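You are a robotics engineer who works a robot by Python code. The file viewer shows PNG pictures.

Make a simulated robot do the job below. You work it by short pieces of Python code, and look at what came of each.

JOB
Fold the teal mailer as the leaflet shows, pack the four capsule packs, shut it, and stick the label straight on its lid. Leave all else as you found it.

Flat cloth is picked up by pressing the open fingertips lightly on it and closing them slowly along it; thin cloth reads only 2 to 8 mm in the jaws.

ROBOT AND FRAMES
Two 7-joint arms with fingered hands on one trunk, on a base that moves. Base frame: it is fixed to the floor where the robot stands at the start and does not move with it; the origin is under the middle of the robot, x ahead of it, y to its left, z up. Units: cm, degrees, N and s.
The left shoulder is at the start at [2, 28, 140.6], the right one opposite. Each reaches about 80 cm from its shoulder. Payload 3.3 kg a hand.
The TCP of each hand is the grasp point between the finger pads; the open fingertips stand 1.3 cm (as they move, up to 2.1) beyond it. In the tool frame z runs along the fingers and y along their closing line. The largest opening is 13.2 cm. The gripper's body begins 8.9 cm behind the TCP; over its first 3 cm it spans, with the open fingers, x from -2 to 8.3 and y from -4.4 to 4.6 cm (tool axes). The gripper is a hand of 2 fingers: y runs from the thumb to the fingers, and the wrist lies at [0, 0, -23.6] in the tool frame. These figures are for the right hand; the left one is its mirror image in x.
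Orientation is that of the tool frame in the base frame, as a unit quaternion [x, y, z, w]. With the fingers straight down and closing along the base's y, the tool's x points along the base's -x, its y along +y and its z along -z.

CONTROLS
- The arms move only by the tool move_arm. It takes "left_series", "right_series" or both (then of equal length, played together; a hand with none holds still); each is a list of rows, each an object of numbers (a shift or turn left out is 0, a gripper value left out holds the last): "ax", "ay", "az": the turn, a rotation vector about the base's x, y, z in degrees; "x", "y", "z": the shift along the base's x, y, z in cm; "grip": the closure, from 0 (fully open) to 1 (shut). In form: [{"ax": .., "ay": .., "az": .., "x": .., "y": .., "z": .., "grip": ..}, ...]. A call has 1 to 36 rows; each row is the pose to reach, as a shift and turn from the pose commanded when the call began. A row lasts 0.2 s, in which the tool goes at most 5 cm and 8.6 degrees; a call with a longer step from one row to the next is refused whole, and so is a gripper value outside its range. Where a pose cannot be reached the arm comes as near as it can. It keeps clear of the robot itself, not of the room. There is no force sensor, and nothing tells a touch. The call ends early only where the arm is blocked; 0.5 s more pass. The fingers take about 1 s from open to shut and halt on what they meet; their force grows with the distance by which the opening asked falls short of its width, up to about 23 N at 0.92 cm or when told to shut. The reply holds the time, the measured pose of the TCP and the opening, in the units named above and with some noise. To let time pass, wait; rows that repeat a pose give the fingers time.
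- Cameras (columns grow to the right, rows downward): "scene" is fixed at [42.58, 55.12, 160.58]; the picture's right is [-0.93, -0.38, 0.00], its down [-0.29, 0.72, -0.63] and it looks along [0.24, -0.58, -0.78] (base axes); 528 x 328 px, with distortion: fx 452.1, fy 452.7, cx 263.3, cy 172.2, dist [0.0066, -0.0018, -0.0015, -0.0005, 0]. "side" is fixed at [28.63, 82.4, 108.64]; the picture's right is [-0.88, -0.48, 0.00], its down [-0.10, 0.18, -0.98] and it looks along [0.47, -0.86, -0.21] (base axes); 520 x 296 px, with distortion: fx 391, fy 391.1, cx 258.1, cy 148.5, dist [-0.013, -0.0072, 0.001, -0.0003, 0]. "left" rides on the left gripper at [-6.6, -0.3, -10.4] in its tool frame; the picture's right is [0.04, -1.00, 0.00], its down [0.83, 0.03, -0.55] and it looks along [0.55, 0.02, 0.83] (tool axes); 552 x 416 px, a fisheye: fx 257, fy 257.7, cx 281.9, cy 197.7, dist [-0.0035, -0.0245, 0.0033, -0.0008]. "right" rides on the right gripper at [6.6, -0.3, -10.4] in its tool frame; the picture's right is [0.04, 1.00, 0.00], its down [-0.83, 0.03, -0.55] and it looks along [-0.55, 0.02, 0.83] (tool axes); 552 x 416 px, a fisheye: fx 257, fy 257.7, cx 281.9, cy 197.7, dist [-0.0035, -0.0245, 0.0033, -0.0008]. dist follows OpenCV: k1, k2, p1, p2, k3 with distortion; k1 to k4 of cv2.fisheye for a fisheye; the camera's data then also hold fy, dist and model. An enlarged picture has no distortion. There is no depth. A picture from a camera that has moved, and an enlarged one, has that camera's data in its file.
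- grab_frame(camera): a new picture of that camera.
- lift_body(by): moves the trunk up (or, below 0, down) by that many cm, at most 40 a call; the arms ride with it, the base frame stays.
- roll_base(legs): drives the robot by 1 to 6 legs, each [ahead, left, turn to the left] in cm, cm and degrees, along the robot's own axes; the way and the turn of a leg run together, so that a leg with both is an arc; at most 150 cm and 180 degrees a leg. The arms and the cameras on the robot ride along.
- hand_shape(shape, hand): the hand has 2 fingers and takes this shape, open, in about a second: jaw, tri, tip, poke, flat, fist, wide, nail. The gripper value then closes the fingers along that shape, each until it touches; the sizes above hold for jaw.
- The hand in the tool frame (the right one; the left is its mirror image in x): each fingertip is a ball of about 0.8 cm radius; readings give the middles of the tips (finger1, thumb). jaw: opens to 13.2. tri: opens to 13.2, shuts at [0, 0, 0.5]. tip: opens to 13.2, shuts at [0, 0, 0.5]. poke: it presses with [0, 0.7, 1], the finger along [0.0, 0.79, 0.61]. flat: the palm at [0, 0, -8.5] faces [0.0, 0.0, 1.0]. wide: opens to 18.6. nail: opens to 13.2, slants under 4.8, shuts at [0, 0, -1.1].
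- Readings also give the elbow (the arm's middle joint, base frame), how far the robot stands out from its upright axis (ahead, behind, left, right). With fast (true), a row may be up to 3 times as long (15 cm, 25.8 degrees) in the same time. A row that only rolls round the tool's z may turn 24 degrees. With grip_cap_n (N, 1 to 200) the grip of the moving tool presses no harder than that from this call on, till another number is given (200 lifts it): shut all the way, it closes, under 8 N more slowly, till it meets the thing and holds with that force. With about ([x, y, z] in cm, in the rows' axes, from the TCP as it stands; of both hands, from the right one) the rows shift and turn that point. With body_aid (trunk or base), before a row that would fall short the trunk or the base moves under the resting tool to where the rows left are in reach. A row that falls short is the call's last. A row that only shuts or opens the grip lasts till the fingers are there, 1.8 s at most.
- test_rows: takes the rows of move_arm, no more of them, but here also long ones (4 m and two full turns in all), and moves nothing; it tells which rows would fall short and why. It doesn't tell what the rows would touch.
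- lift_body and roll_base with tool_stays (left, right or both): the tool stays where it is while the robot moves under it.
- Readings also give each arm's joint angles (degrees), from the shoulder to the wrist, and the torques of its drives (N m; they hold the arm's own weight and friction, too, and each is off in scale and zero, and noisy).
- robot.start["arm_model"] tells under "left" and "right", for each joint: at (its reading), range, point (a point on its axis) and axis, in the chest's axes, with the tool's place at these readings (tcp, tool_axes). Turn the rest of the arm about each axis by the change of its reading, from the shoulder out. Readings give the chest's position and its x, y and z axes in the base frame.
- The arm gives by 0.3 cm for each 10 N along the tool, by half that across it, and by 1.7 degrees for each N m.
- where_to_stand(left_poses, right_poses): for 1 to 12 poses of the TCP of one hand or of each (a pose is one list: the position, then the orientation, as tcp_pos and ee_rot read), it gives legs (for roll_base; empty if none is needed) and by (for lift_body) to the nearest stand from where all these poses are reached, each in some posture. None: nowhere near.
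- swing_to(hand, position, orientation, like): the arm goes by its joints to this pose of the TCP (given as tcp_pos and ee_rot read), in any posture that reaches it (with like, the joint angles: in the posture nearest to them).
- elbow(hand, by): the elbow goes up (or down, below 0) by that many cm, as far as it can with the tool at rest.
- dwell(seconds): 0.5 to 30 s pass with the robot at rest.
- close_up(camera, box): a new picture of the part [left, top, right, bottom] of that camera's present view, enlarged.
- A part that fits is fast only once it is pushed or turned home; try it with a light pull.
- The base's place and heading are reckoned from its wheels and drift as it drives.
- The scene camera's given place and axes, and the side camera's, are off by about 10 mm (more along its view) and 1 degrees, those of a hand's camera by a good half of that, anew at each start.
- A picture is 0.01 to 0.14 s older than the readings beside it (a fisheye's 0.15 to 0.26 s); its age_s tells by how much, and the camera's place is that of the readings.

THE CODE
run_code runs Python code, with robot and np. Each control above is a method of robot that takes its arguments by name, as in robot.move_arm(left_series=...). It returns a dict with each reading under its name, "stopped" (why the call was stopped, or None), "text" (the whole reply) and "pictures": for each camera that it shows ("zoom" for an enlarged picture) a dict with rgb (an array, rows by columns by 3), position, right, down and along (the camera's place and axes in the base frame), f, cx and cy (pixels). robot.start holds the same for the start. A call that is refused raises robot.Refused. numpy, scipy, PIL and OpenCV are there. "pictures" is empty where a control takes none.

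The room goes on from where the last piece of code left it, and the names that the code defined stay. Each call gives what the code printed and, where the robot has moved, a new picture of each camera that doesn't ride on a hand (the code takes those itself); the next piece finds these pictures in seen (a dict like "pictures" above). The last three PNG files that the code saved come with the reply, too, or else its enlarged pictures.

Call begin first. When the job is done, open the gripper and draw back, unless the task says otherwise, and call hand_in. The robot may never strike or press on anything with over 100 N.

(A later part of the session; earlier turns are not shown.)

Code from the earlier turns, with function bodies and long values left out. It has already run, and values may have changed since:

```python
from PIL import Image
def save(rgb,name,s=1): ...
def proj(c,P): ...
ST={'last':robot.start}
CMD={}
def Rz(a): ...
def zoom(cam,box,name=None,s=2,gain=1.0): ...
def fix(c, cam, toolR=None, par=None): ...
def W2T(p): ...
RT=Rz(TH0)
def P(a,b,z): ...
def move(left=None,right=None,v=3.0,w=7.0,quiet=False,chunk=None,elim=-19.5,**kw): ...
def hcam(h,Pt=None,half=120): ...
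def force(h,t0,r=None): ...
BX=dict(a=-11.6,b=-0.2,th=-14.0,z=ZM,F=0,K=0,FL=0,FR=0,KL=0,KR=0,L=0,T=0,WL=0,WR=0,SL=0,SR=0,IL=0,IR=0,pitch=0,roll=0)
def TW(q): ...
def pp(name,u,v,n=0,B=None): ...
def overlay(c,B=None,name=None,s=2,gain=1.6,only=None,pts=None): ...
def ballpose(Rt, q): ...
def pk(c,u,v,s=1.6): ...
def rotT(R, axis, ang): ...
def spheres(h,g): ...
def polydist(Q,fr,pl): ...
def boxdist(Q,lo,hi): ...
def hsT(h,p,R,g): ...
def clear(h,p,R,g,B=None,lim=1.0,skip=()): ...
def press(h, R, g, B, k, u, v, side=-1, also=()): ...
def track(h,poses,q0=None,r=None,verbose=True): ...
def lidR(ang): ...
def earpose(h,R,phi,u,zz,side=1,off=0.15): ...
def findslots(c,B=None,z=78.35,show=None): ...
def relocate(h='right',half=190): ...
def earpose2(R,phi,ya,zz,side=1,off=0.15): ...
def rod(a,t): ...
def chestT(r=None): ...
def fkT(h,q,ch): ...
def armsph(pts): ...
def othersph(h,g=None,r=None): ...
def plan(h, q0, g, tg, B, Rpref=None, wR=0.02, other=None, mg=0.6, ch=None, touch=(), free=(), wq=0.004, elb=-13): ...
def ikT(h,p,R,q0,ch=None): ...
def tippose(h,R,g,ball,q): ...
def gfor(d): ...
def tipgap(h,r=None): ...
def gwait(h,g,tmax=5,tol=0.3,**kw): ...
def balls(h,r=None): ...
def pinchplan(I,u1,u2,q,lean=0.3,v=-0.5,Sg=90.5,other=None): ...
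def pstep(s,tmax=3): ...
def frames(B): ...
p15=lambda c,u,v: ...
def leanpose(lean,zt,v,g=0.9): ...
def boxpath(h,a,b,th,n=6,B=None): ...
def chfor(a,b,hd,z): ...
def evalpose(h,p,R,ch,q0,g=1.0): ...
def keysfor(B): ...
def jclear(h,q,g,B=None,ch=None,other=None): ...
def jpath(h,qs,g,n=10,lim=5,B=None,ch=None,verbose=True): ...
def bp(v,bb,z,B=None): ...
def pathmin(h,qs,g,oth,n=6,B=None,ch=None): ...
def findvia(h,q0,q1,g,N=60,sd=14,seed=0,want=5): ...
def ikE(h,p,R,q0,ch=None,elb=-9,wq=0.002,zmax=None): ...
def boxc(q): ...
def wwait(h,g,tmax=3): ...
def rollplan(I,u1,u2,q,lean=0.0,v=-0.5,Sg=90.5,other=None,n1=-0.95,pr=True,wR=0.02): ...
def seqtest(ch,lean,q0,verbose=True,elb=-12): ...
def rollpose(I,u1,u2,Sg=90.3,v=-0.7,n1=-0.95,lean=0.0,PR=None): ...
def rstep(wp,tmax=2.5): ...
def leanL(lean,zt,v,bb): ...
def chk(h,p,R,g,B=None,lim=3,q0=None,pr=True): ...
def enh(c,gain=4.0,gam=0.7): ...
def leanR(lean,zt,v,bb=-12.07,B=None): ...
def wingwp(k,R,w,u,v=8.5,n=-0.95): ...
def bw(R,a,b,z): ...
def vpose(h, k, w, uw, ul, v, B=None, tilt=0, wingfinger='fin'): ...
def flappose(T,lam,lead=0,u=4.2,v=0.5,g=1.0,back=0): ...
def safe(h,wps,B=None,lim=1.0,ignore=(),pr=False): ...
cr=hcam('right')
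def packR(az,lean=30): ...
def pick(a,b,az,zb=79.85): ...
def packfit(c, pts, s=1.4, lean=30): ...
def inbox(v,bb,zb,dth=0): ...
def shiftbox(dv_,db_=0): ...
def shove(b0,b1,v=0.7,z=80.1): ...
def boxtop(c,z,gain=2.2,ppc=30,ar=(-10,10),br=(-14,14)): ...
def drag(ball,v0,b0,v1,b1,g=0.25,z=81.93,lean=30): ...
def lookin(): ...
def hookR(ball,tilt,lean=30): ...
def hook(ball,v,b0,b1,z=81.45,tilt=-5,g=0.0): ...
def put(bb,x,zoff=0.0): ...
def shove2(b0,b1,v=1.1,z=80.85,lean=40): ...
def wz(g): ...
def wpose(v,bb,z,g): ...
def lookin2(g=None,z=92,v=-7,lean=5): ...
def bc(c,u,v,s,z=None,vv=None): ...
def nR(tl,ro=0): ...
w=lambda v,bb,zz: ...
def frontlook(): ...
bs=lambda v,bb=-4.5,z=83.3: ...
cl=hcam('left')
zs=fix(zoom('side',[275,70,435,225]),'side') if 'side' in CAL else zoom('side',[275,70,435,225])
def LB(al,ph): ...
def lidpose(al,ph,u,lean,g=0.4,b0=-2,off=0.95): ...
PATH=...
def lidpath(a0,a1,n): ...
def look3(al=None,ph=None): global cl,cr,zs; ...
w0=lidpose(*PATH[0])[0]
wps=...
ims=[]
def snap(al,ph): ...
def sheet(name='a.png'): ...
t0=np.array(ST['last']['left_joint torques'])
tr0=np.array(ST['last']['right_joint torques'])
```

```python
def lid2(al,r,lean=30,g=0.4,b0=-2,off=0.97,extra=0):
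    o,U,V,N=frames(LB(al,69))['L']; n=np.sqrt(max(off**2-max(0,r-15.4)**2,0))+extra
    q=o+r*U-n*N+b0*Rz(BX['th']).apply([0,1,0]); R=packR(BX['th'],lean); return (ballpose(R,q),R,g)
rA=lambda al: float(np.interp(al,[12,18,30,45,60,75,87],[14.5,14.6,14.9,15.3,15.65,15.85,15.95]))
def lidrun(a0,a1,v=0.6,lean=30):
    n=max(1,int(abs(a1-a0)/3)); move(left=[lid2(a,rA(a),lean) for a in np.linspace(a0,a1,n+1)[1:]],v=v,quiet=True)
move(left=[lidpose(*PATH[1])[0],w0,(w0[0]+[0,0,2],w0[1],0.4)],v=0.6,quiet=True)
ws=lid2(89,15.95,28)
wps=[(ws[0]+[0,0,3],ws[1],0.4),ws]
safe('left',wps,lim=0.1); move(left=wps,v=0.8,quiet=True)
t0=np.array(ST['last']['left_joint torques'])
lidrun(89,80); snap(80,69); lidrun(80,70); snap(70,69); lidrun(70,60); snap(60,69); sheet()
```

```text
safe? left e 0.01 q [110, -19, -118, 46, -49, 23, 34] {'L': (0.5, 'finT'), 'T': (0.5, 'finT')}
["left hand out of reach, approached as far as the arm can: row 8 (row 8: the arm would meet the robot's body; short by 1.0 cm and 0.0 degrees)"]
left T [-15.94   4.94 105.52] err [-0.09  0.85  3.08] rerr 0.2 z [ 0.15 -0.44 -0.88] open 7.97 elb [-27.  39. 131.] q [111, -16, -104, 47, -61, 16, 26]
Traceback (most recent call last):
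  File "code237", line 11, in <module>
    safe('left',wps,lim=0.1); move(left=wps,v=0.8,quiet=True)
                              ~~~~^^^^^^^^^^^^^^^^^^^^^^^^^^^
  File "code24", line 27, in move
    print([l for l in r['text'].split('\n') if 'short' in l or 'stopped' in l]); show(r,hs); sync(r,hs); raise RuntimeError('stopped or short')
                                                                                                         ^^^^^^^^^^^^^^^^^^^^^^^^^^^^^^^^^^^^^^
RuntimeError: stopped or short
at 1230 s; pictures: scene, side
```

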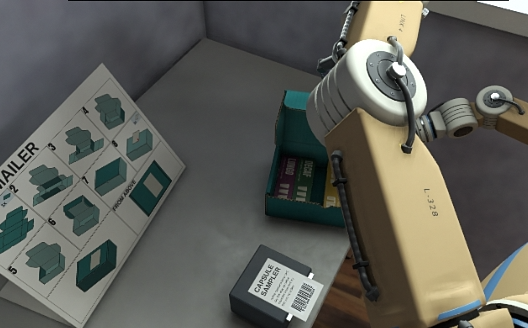

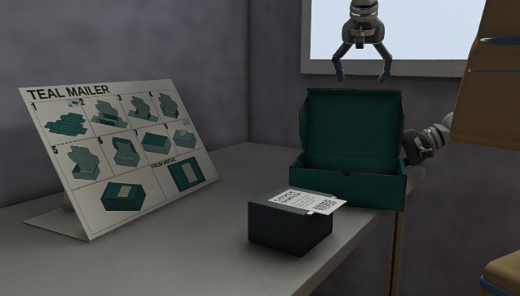

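```python
def lidrun(a0,a1,v=0.6,lean=40,b0=0):
    n=max(1,int(abs(a1-a0)/3)); move(left=[lid2(a,rA(a),lean,b0=b0) for a in np.linspace(a0,a1,n+1)[1:]],v=v,quiet=True)
ws=lid2(88.5,15.95,40,b0=0)
wps=[(ws[0]+[0,0,3],ws[1],0.4),ws]
safe('left',wps,lim=0.1); move(left=wps,v=0.8,w=4)
t0=np.array(ST['last']['left_joint torques'])
lidrun(88.5,80); snap(80,69); lidrun(80,70); snap(70,69); lidrun(70,60); snap(60,69); sheet()
```

```text
safe? left e 0.00 q [102, -2, -102, 68, -47, -3, 29] {'L': (0.4, 'fin2'), 'T': (0.4, 'fin2')}
left T [-14.22   5.15 102.27] err [-0.2   0.21 -0.11] rerr 0.3 z [ 0.2  -0.61 -0.77] open 7.97 elb [-21.  44. 128.] q [103, -1, -102, 70, -47, -4, 29]
80 69 [[5.87, -4.88, 101.9], [5.79, 4.73, 101.88]] FL [-0.61 -0.3  -1.32] FR [ 1.3   0.59 -0.49]
70 69 [[3.14, -4.52, 101.28], [3.2, 4.64, 101.27]] FL [-0.92  0.1  -3.06] FR [ 0.97  0.45 -0.28]
60 69 [[0.85, -4.56, 100.19], [0.91, 4.71, 100.15]] FL [-0.96 -0.39 -4.19] FR [ 1.08  0.56 -0.41]
at 1238 s; pictures: scene, side, a.png
```

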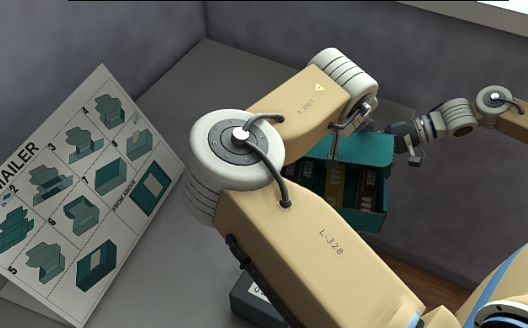

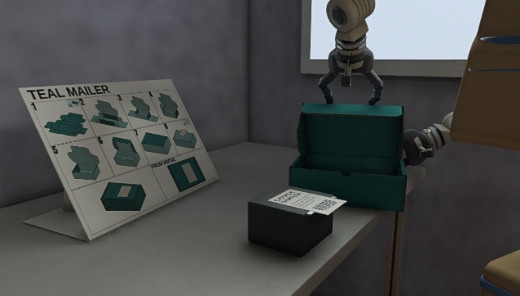

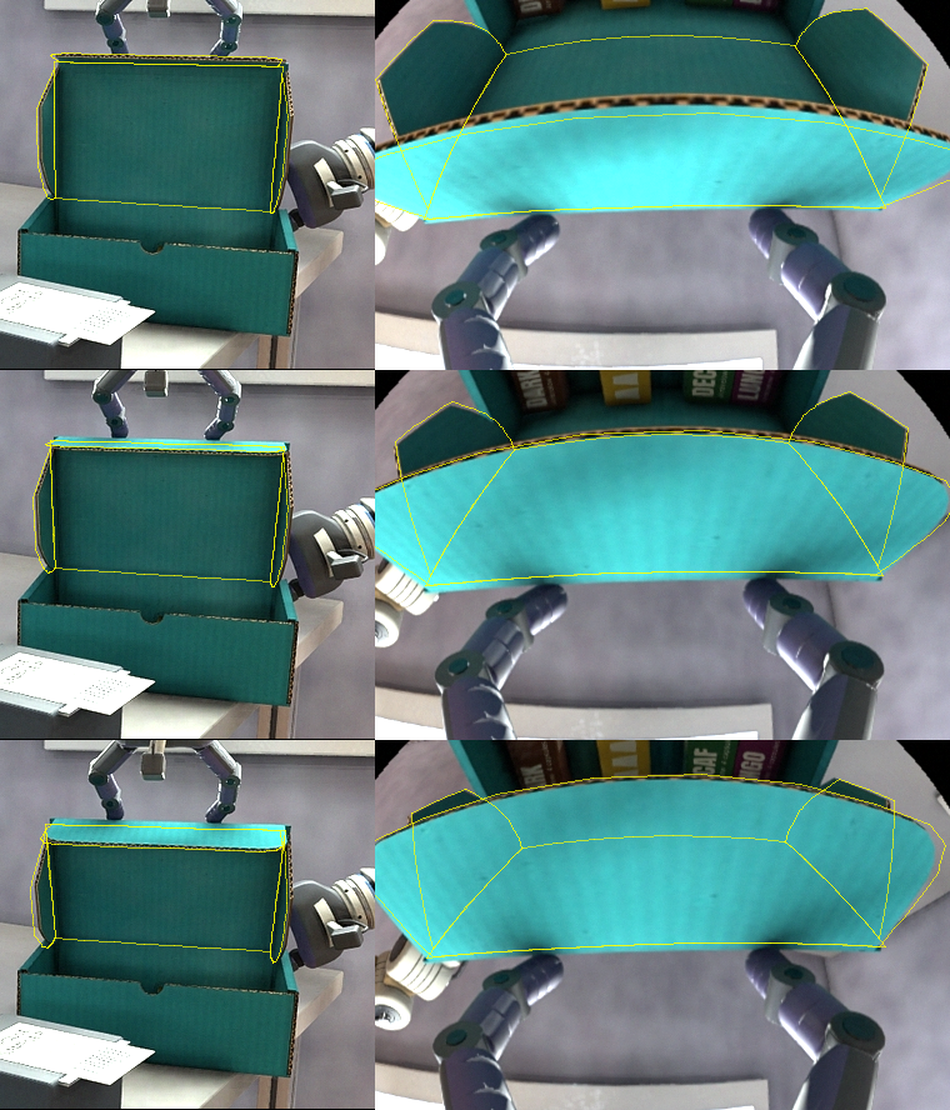

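```python
lidrun(60,47); print(force('left',t0),np.round([boxc(b) for b in balls('left')],2).tolist())
zs=fix(zoom('side',[280,100,420,220]),'side'); save(np.clip(zs['rgb']*2.6,0,255),'c.png',1.7)
cr=hcam('right'); save(np.clip(cr['rgb']*2.0,0,255),'a.png',1.2)
zz=zoom('scene',[255,110,405,240],'b.png',1.6,2.4)
```

```text
[-1.79 -0.47 -3.13] [[-2.1, -4.65, 98.02], [-2.05, 4.62, 98.01]]
at 1240 s; pictures: scene, side, c.png, a.png, b.png
```

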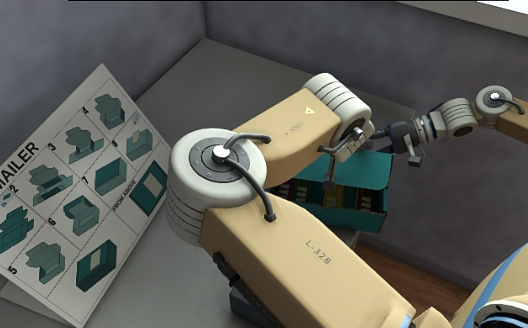

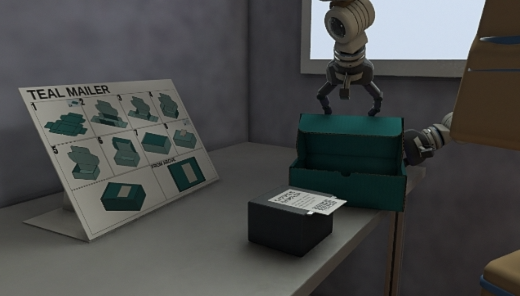

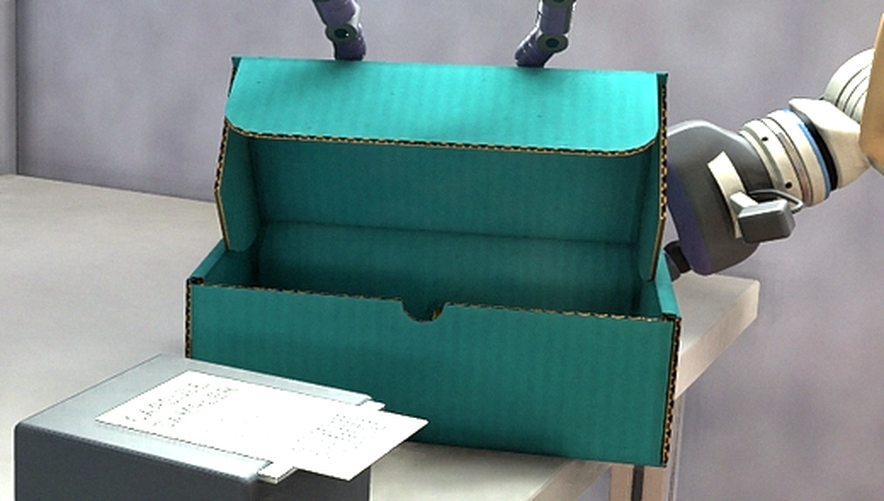

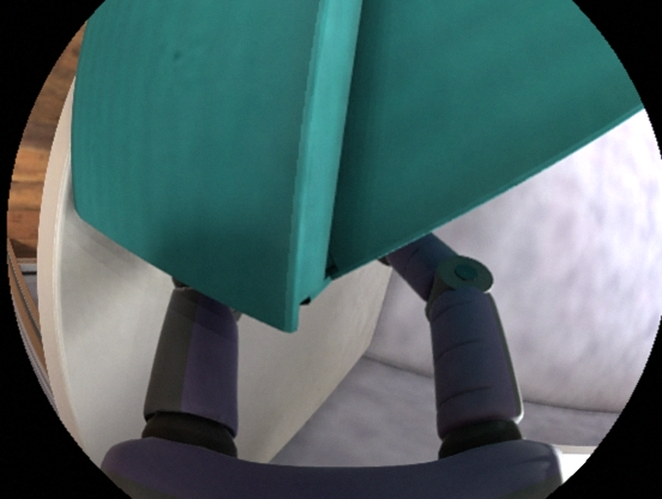

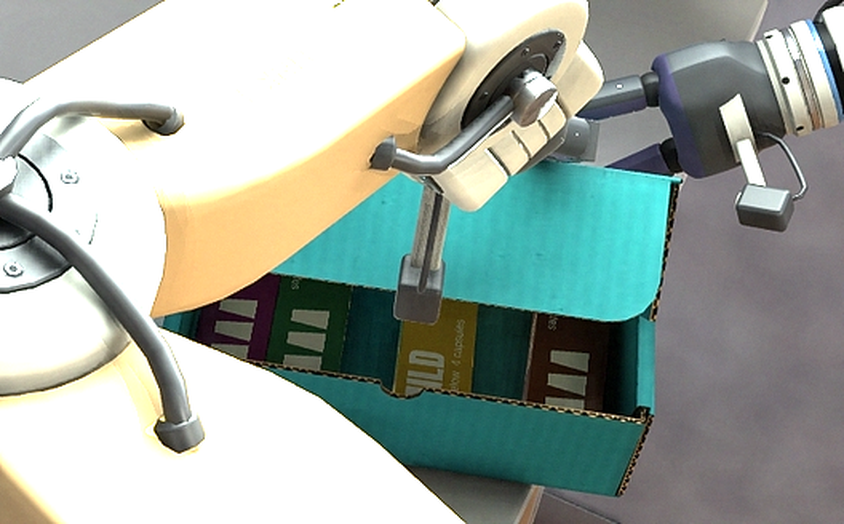

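```python
def sidez(name='c.png'):
    zs=fix(zoom('side',[280,100,420,220]),'side'); save(np.clip(zs['rgb']*2.6,0,255),name,1.7); return zs
lidrun(47,40,lean=40); print(force('left',t0),np.round([boxc(b) for b in balls('left')],2).tolist())
lidrun(40,34,lean=40); print(force('left',t0),np.round([boxc(b) for b in balls('left')],2).tolist()); sidez('b.png')
lidrun(34,22,lean=38); print(force('left',t0),np.round([boxc(b) for b in balls('left')],2).tolist()); zs=sidez('c.png')
cl=hcam('left'); overlay(cl,LB(22,69),name='a.png',s=1.3,gain=1.8,only=('F','L','T'))
```

```text
[-2.08  0.49 -2.12] [[-3.08, -4.82, 96.53], [-3.1, 4.67, 96.53]]
[-1.32 -0.86 -3.33] [[-4.14, -4.6, 95.26], [-4.14, 4.84, 95.27]]
[-2.44  1.72  0.32] [[-5.5, -4.73, 92.49], [-5.47, 4.8, 92.48]]
at 1246 s; pictures: scene, side, b.png, c.png, a.png
```

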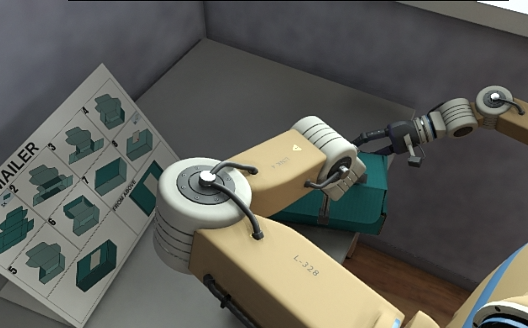

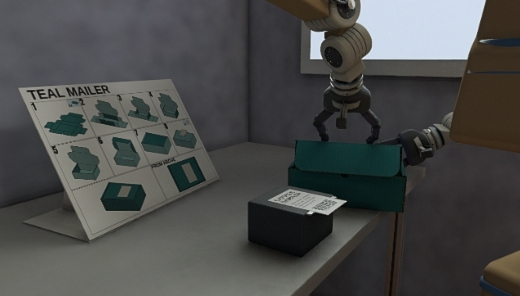

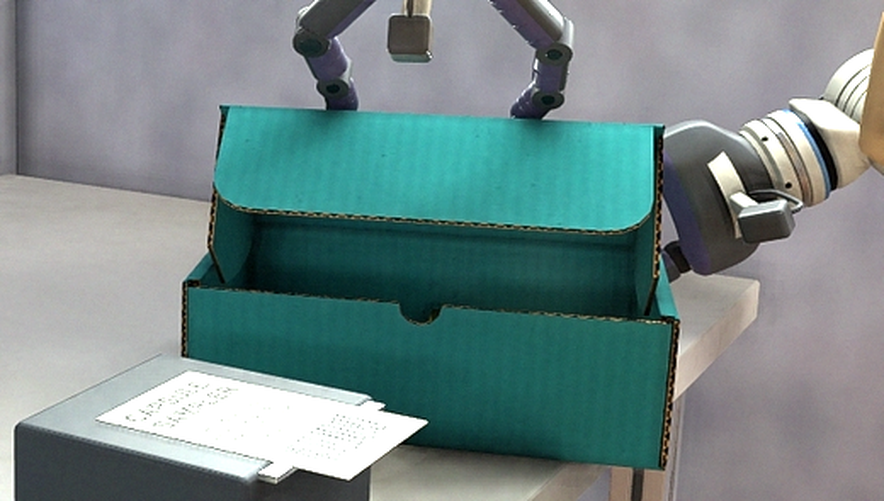

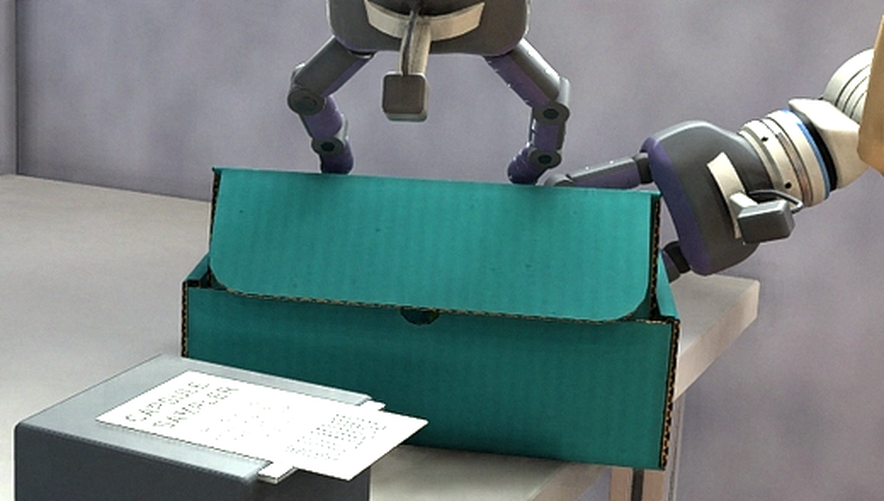

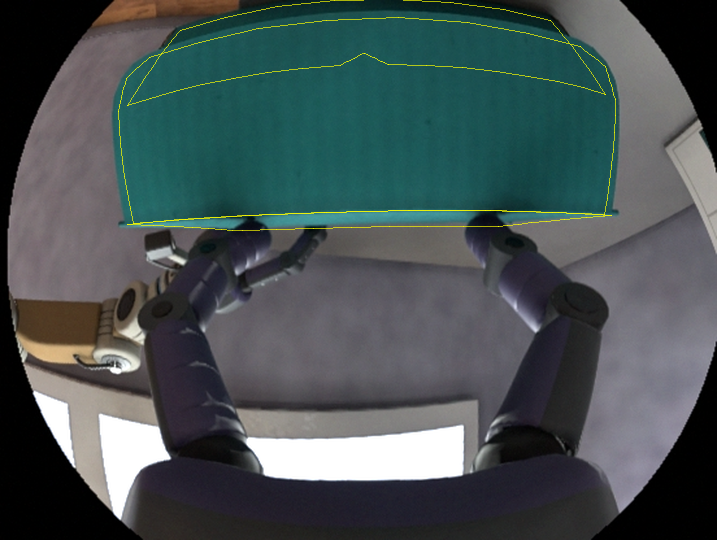

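```python
a_=22
for a in (18,15,13,11.5,10):
    move(left=[lid2(a,14.8,38,b0=0)],v=0.35,quiet=True); bl=np.array([boxc(b) for b in balls('left')]); want=boxc(W2T(CMD['left'][0]+CMD['left'][1].apply([0,0,0.48])))
    f=force('left',t0); print(a,f,np.round(bl[:,2]-want[2],2),'FR',force('right',tr0))
    if (bl[:,2]-want[2]).mean()>0.2: break
zs=sidez('c.png'); cr=hcam('right'); save(np.clip(cr['rgb']*2.0,0,255),'a.png',1.2)
```

```text
18 [-3.05  0.96 -2.06] [0.02 0.  ] FR [ 0.13  0.07 -0.19]
15 [-1.99  0.02 -3.12] [-0.02 -0.03] FR [ 1.49  0.54 -0.36]
13 [-1.95  0.45 -2.01] [-0.05 -0.05] FR [ 0.68  0.32 -0.23]
11.5 [-2.55 -2.15 -3.69] [0.01 0.02] FR [ 1.18  0.46 -0.27]
10 [-2.48 -1.54 -3.03] [-0.08 -0.09] FR [ 0.8   0.29 -0.15]
at 1251 s; pictures: scene, side, c.png, a.png
```

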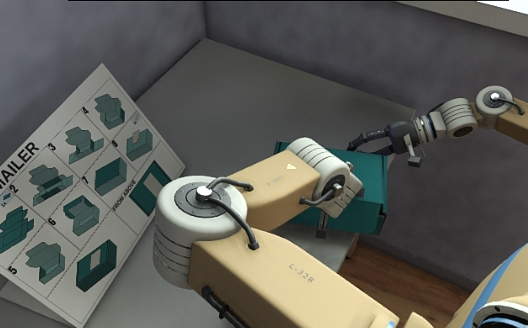

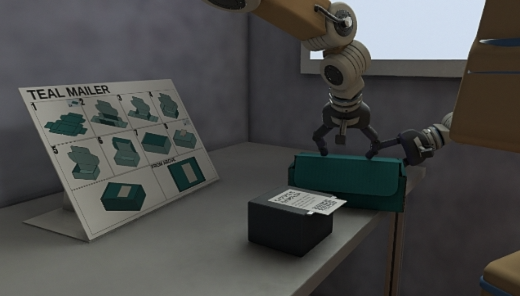

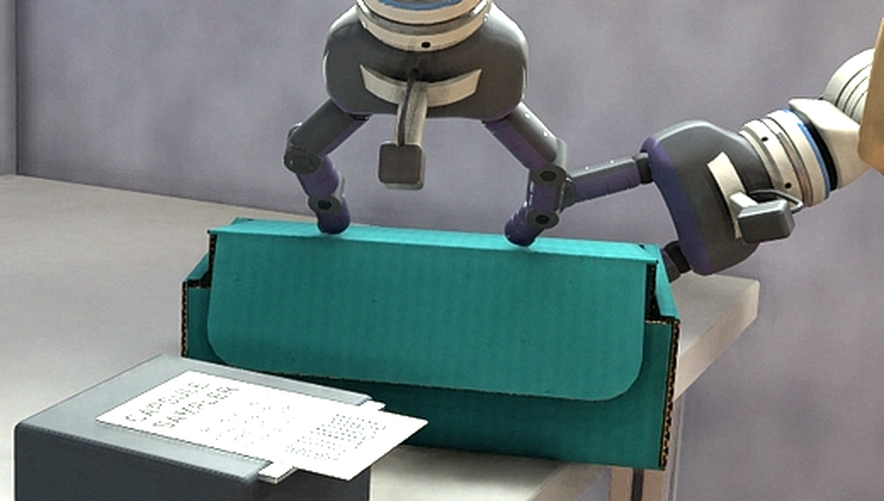

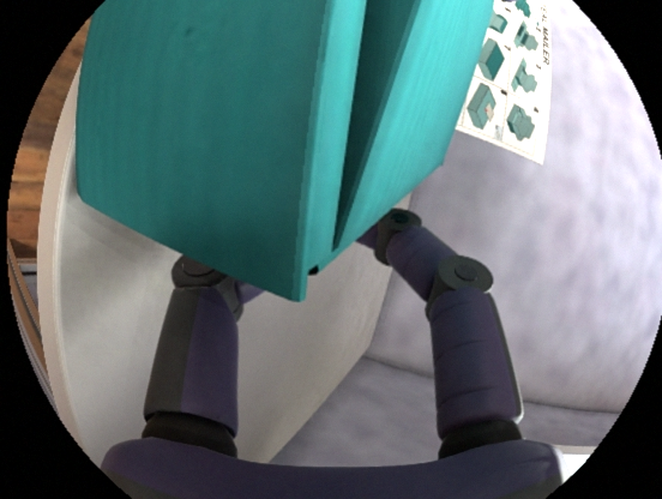

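```python
move(left=[lid2(a,14.8,38,b0=0) for a in (15,20,25,30,35,40,45,50)],v=0.6,quiet=True)
p,R=CMD['left']; move(left=[(p+[0,0,3],R,0.4),(bp(-13,0,101),packR(BX['th'],35),0.2)],v=1.2,quiet=True)
look3(40,69)
```

```text
at 1261 s; pictures: scene, side, b.png, c.png, a.png
```

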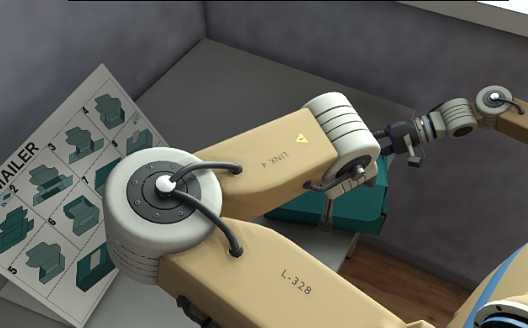

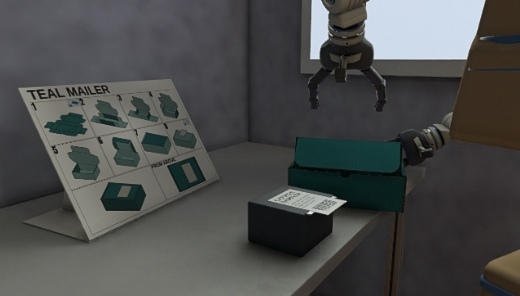

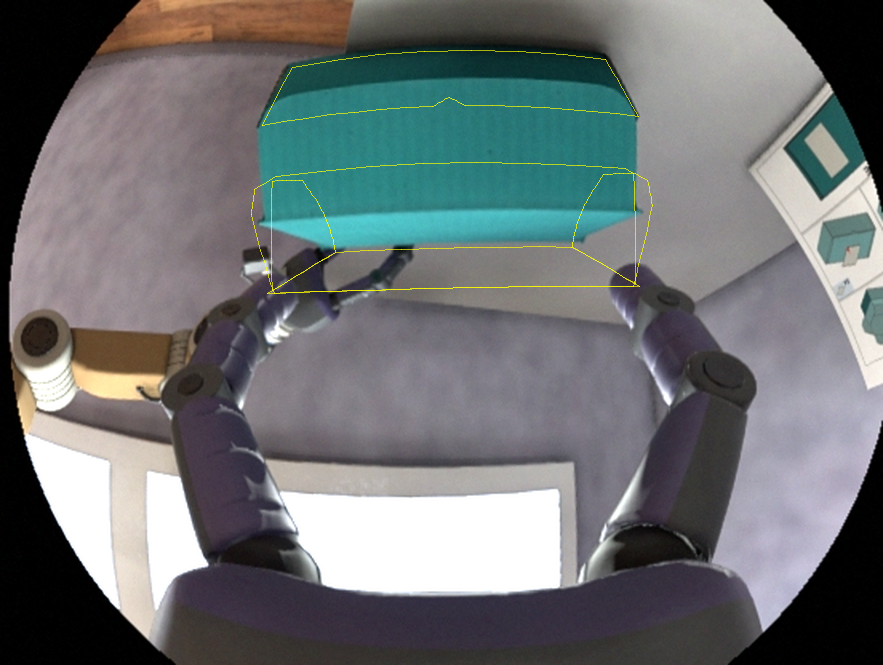

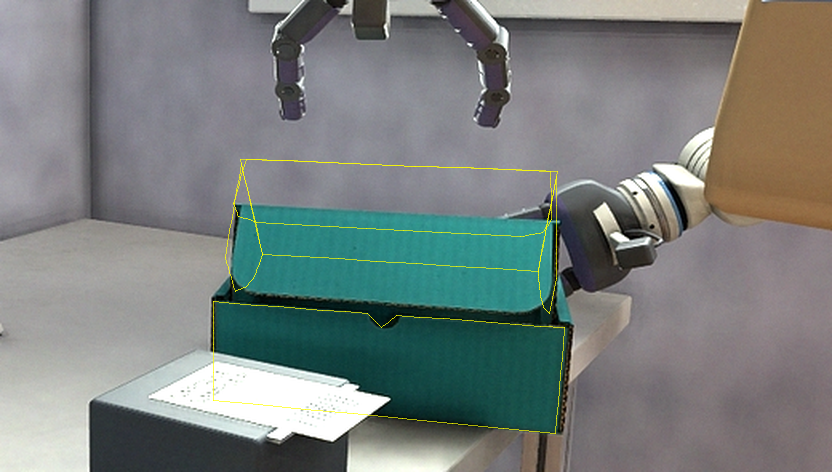

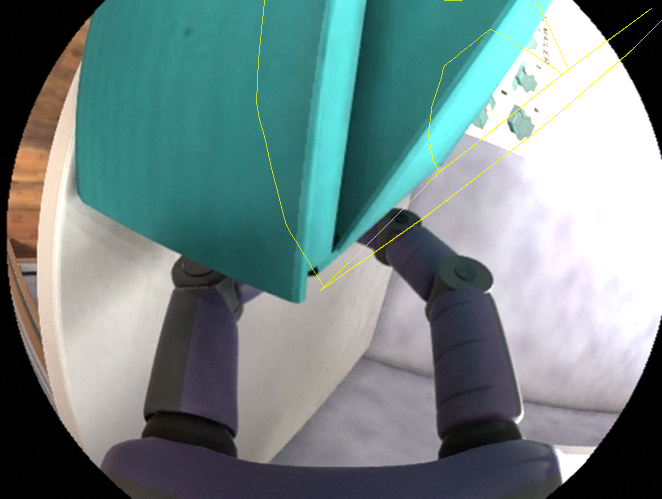

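```python
B0=LB(24,69)
for k,u,v in (('L',15.4,11.25),('T',7.25,8.8),('F',0,12.15),('F',7.8,12.15)): print(k,np.round(boxc(pp(k,u,v,0,B0)),1),(proj(cl,TW(pp(k,u,v,0,B0)))[0]+.5)*1.6-.5,(proj(zs,TW(pp(k,u,v,0,B0)))[0]+.5)*1.6-.5)
za=hcam('left',P(*pp('T',4,0,0,B0)),135); overlay(za,B0,name='a.png',s=1.7,gain=2.2,only=('F','L','T'))
overlay(zs,B0,name='c.png',s=1.9,gain=2.5,only=('F','L','T'))
```

```text
L [-6.1 11.2 92.3] [640.19 214.91] [233.47 211.95]
T [-11.2   8.8  87.2] [605.44  89.99] [252.61 298.37]
F [-8.  12.1 78.2] [605.33  59.49] [213.19 400.18]
F [-8.5 12.2 86. ] [638.02 116.55] [213.39 301.99]
at 1261 s; pictures: scene, side, a.png, c.png
```

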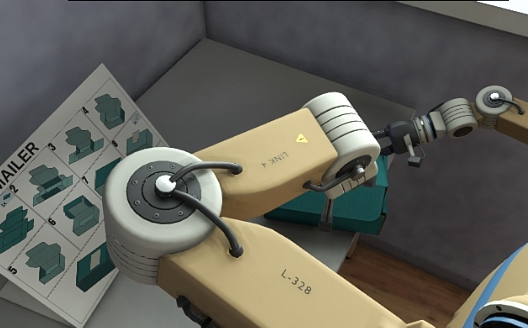

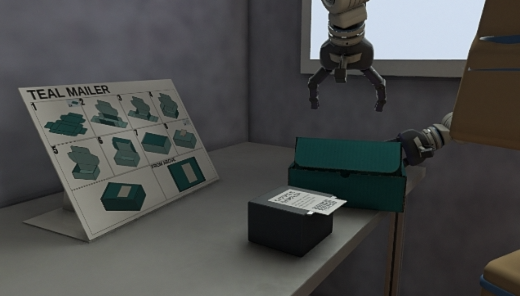

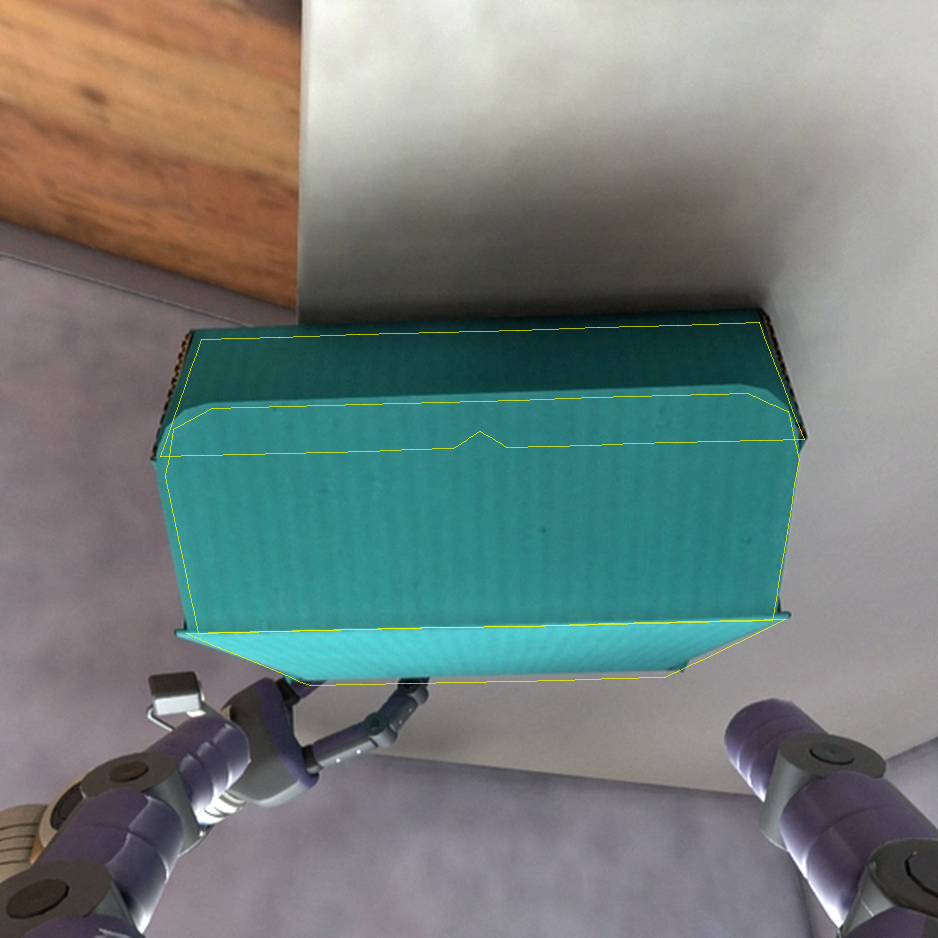

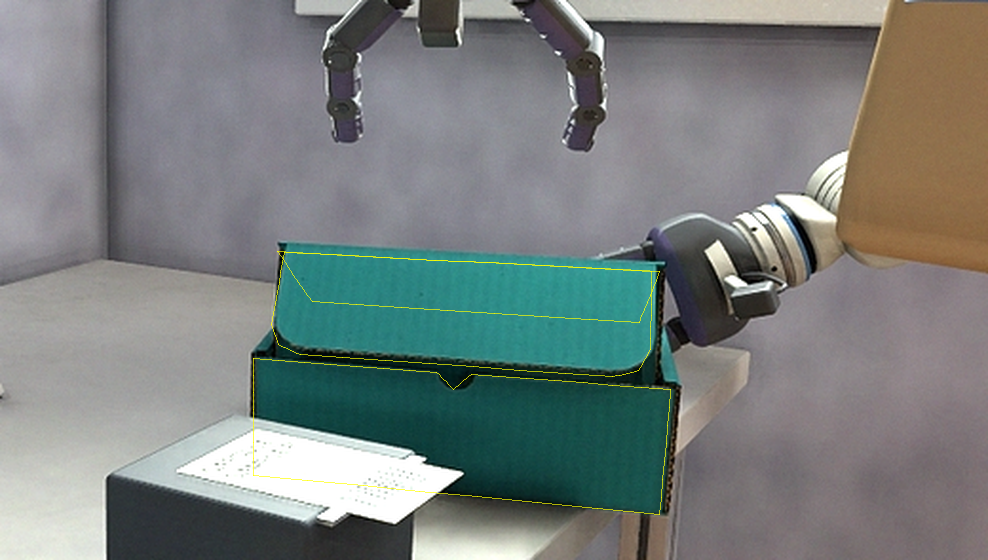

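```python
shiftbox(-0.5); BX.update(L=180-BX['K']-24.5,T=69,WL=89,WR=88.5)
move(right=[bs(8.95)],v=0.3,elim=-14,quiet=True)
def tippush(al,gap=0.95,lean=40,g=0.4,b0=-2,deep=0.7):
    B=LB(al,69); o,U,V,N=frames(B)['T']; R=packR(BX['th'],lean); zt=RT.inv().apply(R.apply([0,0,1]))
    q=o+(7.25+gap)*U+deep*zt+b0*Rz(BX['th']).apply([0,1,0]); return (ballpose(R,q),R,g)
wps=[tippush(24.5,2.0,deep=-5),tippush(24.5,1.7),tippush(24.5,1.2)]
safe('left',wps,lim=0.1)
for al in (30,35): chk('left',*tippush(al),B=LB(al,69))
move(left=wps,v=1.0,quiet=True)
move(left=[tippush(a) for a in (24.5,27,30,33,35)],v=0.4,quiet=True)
zs=sidez('c.png')
move(left=[tippush(35,2.0),tippush(35,2.2,deep=-4)],v=0.8,quiet=True)
look3(35,69)
```

```text
safe? left e 0.00 q [74, 31, -103, 118, -35, -43, 17] {'F': (2.1, 'thuT'), 'T': (0.2, 'fin2'), 'disp': (3.4, 'cam'), 'label': (2.1, 'cam')}
   [-22.3  23.4  88.4] q [85, 28, -111, 120, -35, -41, 27] e 0.00 elb [-16.  58. 119.] {'F': 'finT 2.5', 'T': 'fin2 -0.0'}
   [-22.2  23.1  90.1] q [87, 28, -109, 121, -39, -40, 31] e 0.00 elb [-16.  58. 120.] {'T': 'thu2 -0.0'}
at 1272 s; pictures: scene, side, b.png, c.png, a.png
```

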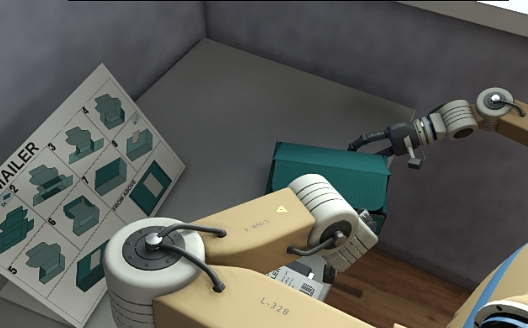

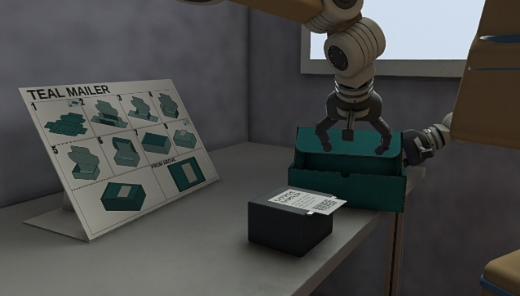

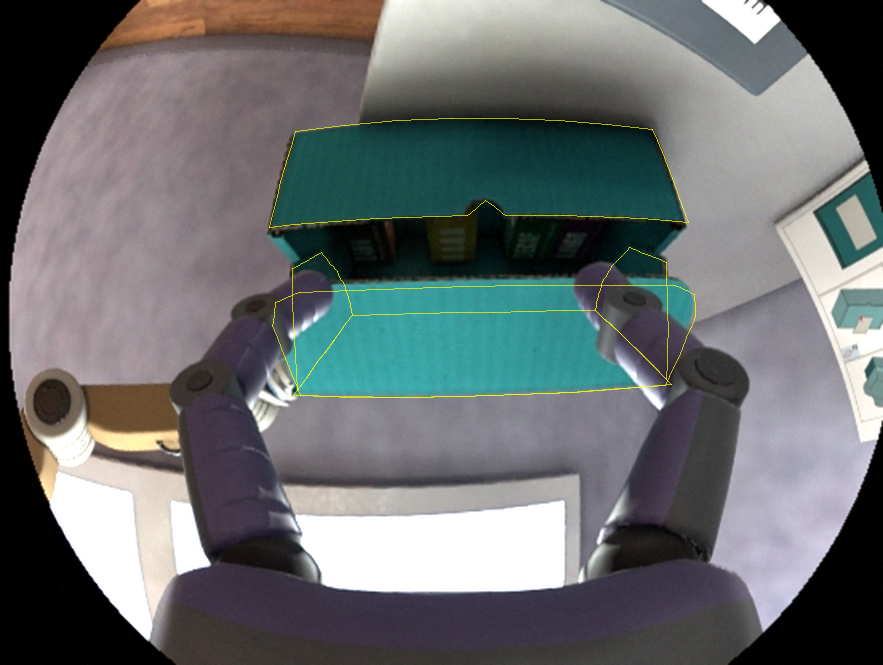

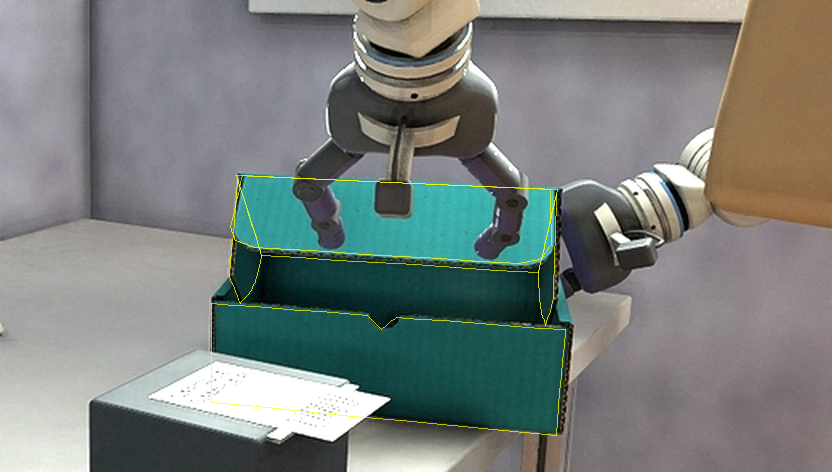

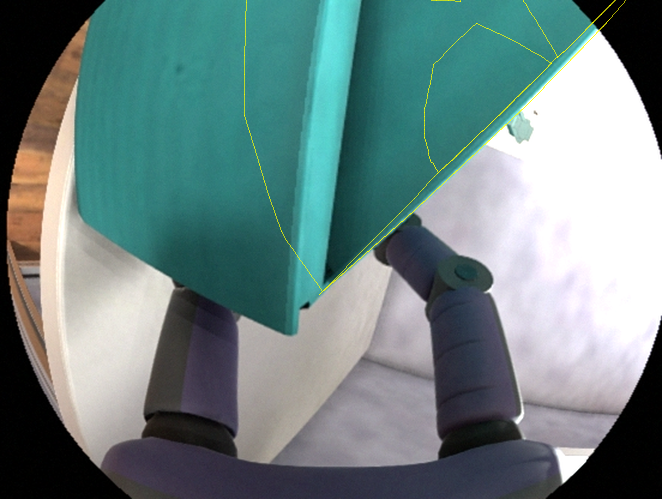

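```python
PT=[(35,70,4.7,40),(35,85,4.5,42),(35,95,4.35,44),(34,103,4.2,46),(30,105.5,4.15,47),(26,105,4.1,48),(22,103,4.1,48)]
w0=lidpose(*PT[0],off=2.5)[0]
wps=[(CMD['left'][0]+[0,0,1.5],None,0.4),w0]
safe('left',wps,B=LB(35,71),lim=0.2); move(left=wps,v=1.0,quiet=True)
t0=np.array(ST['last']['left_joint torques']); tr0=np.array(ST['last']['right_joint torques'])
def snap(al,ph):
    zs=fix(zoom('side',[275,70,435,225]),'side'); cl=hcam('left'); B=LB(al,ph)
    a=overlay(zs,B,s=1.0,gain=2.5,only=('F','L','T')).crop((120,0,420,296)); b=overlay(cl,B,s=1.0,gain=2.2,only=('F','L','T')).crop((60,0,520,296))
    I=Image.new('RGB',(760,296)); I.paste(a,(0,0)); I.paste(b,(300,0)); ims.append(I)
    print(al,ph,np.round([boxc(b) for b in balls('left')],2).tolist(),'FL',force('left',t0),'FR',force('right',tr0))
move(left=[lidpose(*PT[0])[0]]+lidpath(PT[0],PT[1],3),v=0.4,quiet=True); snap(35,85)
move(left=lidpath(PT[1],PT[2],2),v=0.3,quiet=True); snap(35,95)
sheet()
```

```text
safe? left e 0.00 q [90, 27, -100, 123, -52, -35, 40] {'T': (1.6, 'finT')}
35 85 [[-8.42, -6.81, 92.09], [-8.4, 2.85, 92.04]] FL [-1.14  0.33  1.3 ] FR [-0.9   0.22  0.21]
35 95 [[-7.85, -6.11, 91.57], [-7.77, 2.51, 91.53]] FL [-0.65 -1.3   0.51] FR [-2.22  1.58  0.69]
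at 1278 s; pictures: scene, side, a.png
```

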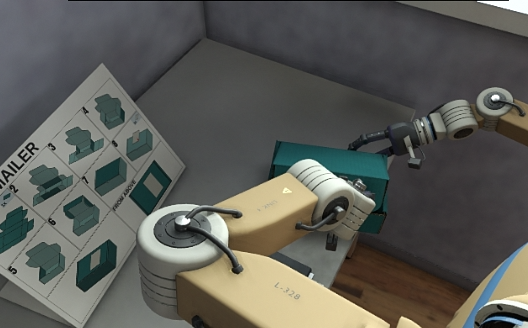

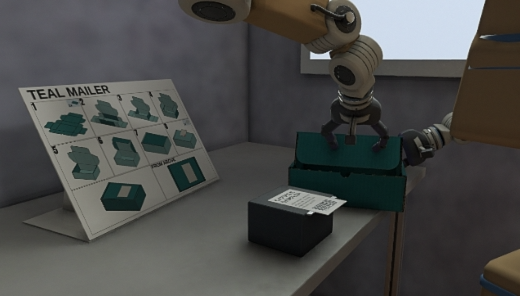

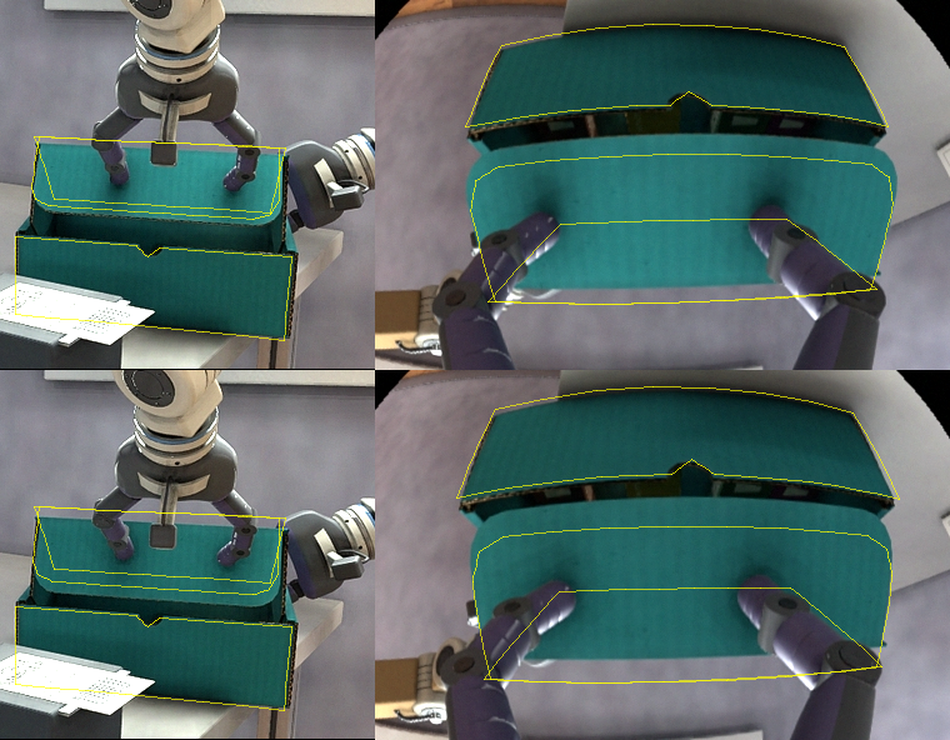

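```python
def est(al,ph):
    global cl,zs
    cl=hcam('left'); zs=fix(zoom('side',[280,100,420,220]),'side'); B=LB(al,ph)
    overlay(cl,B,name='b.png',s=1.7,gain=2.4,only=('F','L','T')); overlay(zs,B,name='c.png',s=1.8,gain=2.6,only=('F','L','T'))
    print(np.round([boxc(b) for b in balls('left')],2).tolist(),'FR',force('right',tr0),'tip',np.round(boxc(pp('T',7.25,0,0,B)),2))
est(31.5,90)
```

```text
[[-7.83, -6.49, 91.51], [-7.86, 2.67, 91.54]] FR [-1.37  1.77  0.42] tip [-8.9  -0.   87.91]
at 1279 s; pictures: scene, side, b.png, c.png
```

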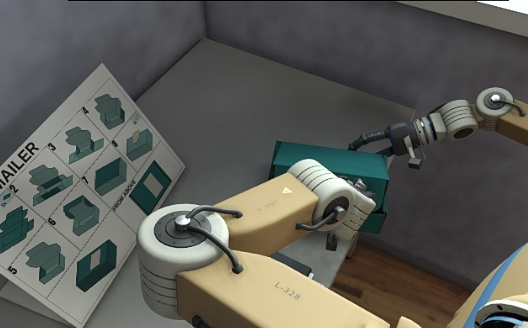

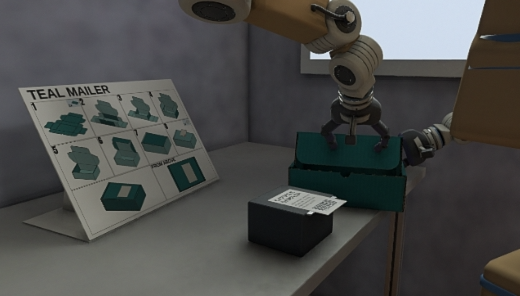

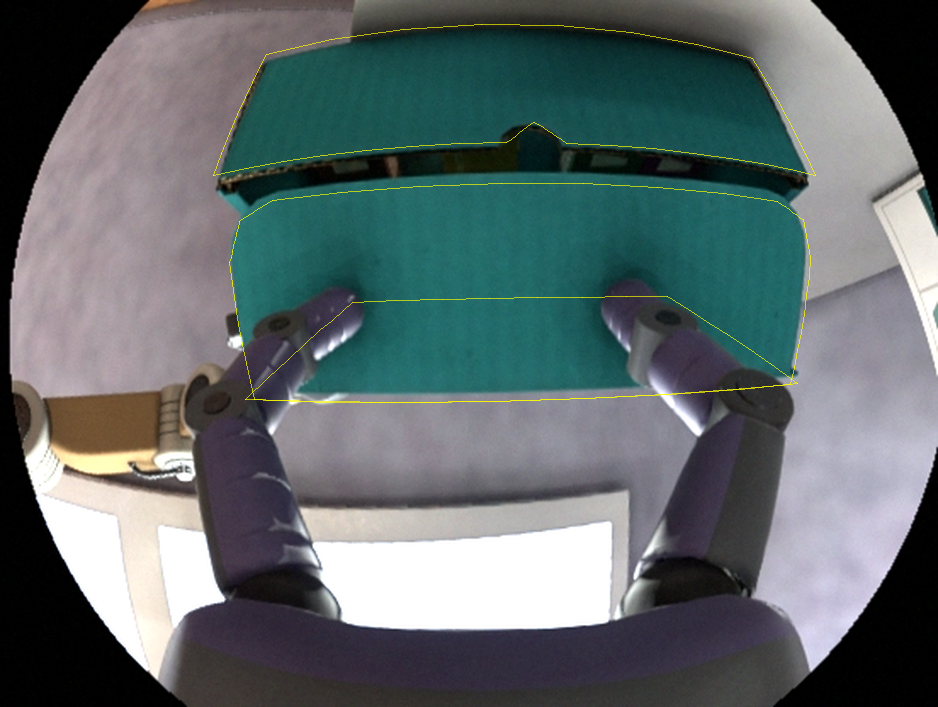

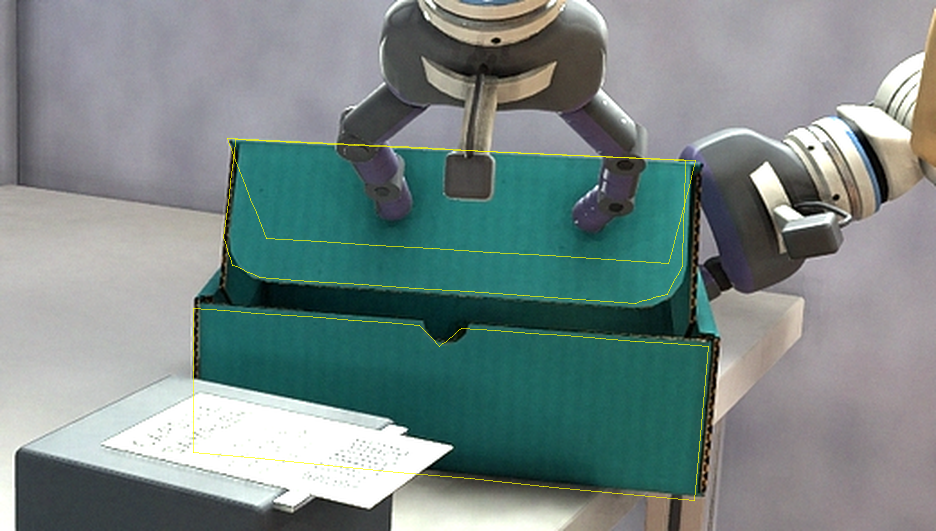

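```python
shiftbox(0.2)
cur=(30.5,90,3.2,44); print(np.round(boxc(W2T(lidpose(*cur)[0][0]+lidpose(*cur)[0][1].apply([0,0,0.48]))),2),np.round(boxc(W2T(CMD['left'][0]+CMD['left'][1].apply([0,0,0.48]))),2))
A1=(31,98,3.15,45); A2=(31,105,3.1,46)
move(left=[lidpose(*A1)[0]],v=0.2,quiet=True); move(left=[lidpose(*A2)[0]],v=0.2,quiet=True)
est(30.5,104)
```

```text
[-7.69 -2.   91.59] [-7.79 -2.   91.59]
[[-7.22, -6.52, 91.15], [-7.23, 2.81, 91.09]] FR [-1.5   3.38  0.47] tip [-7.31 -0.   86.91]
at 1281 s; pictures: scene, side, b.png, c.png
```

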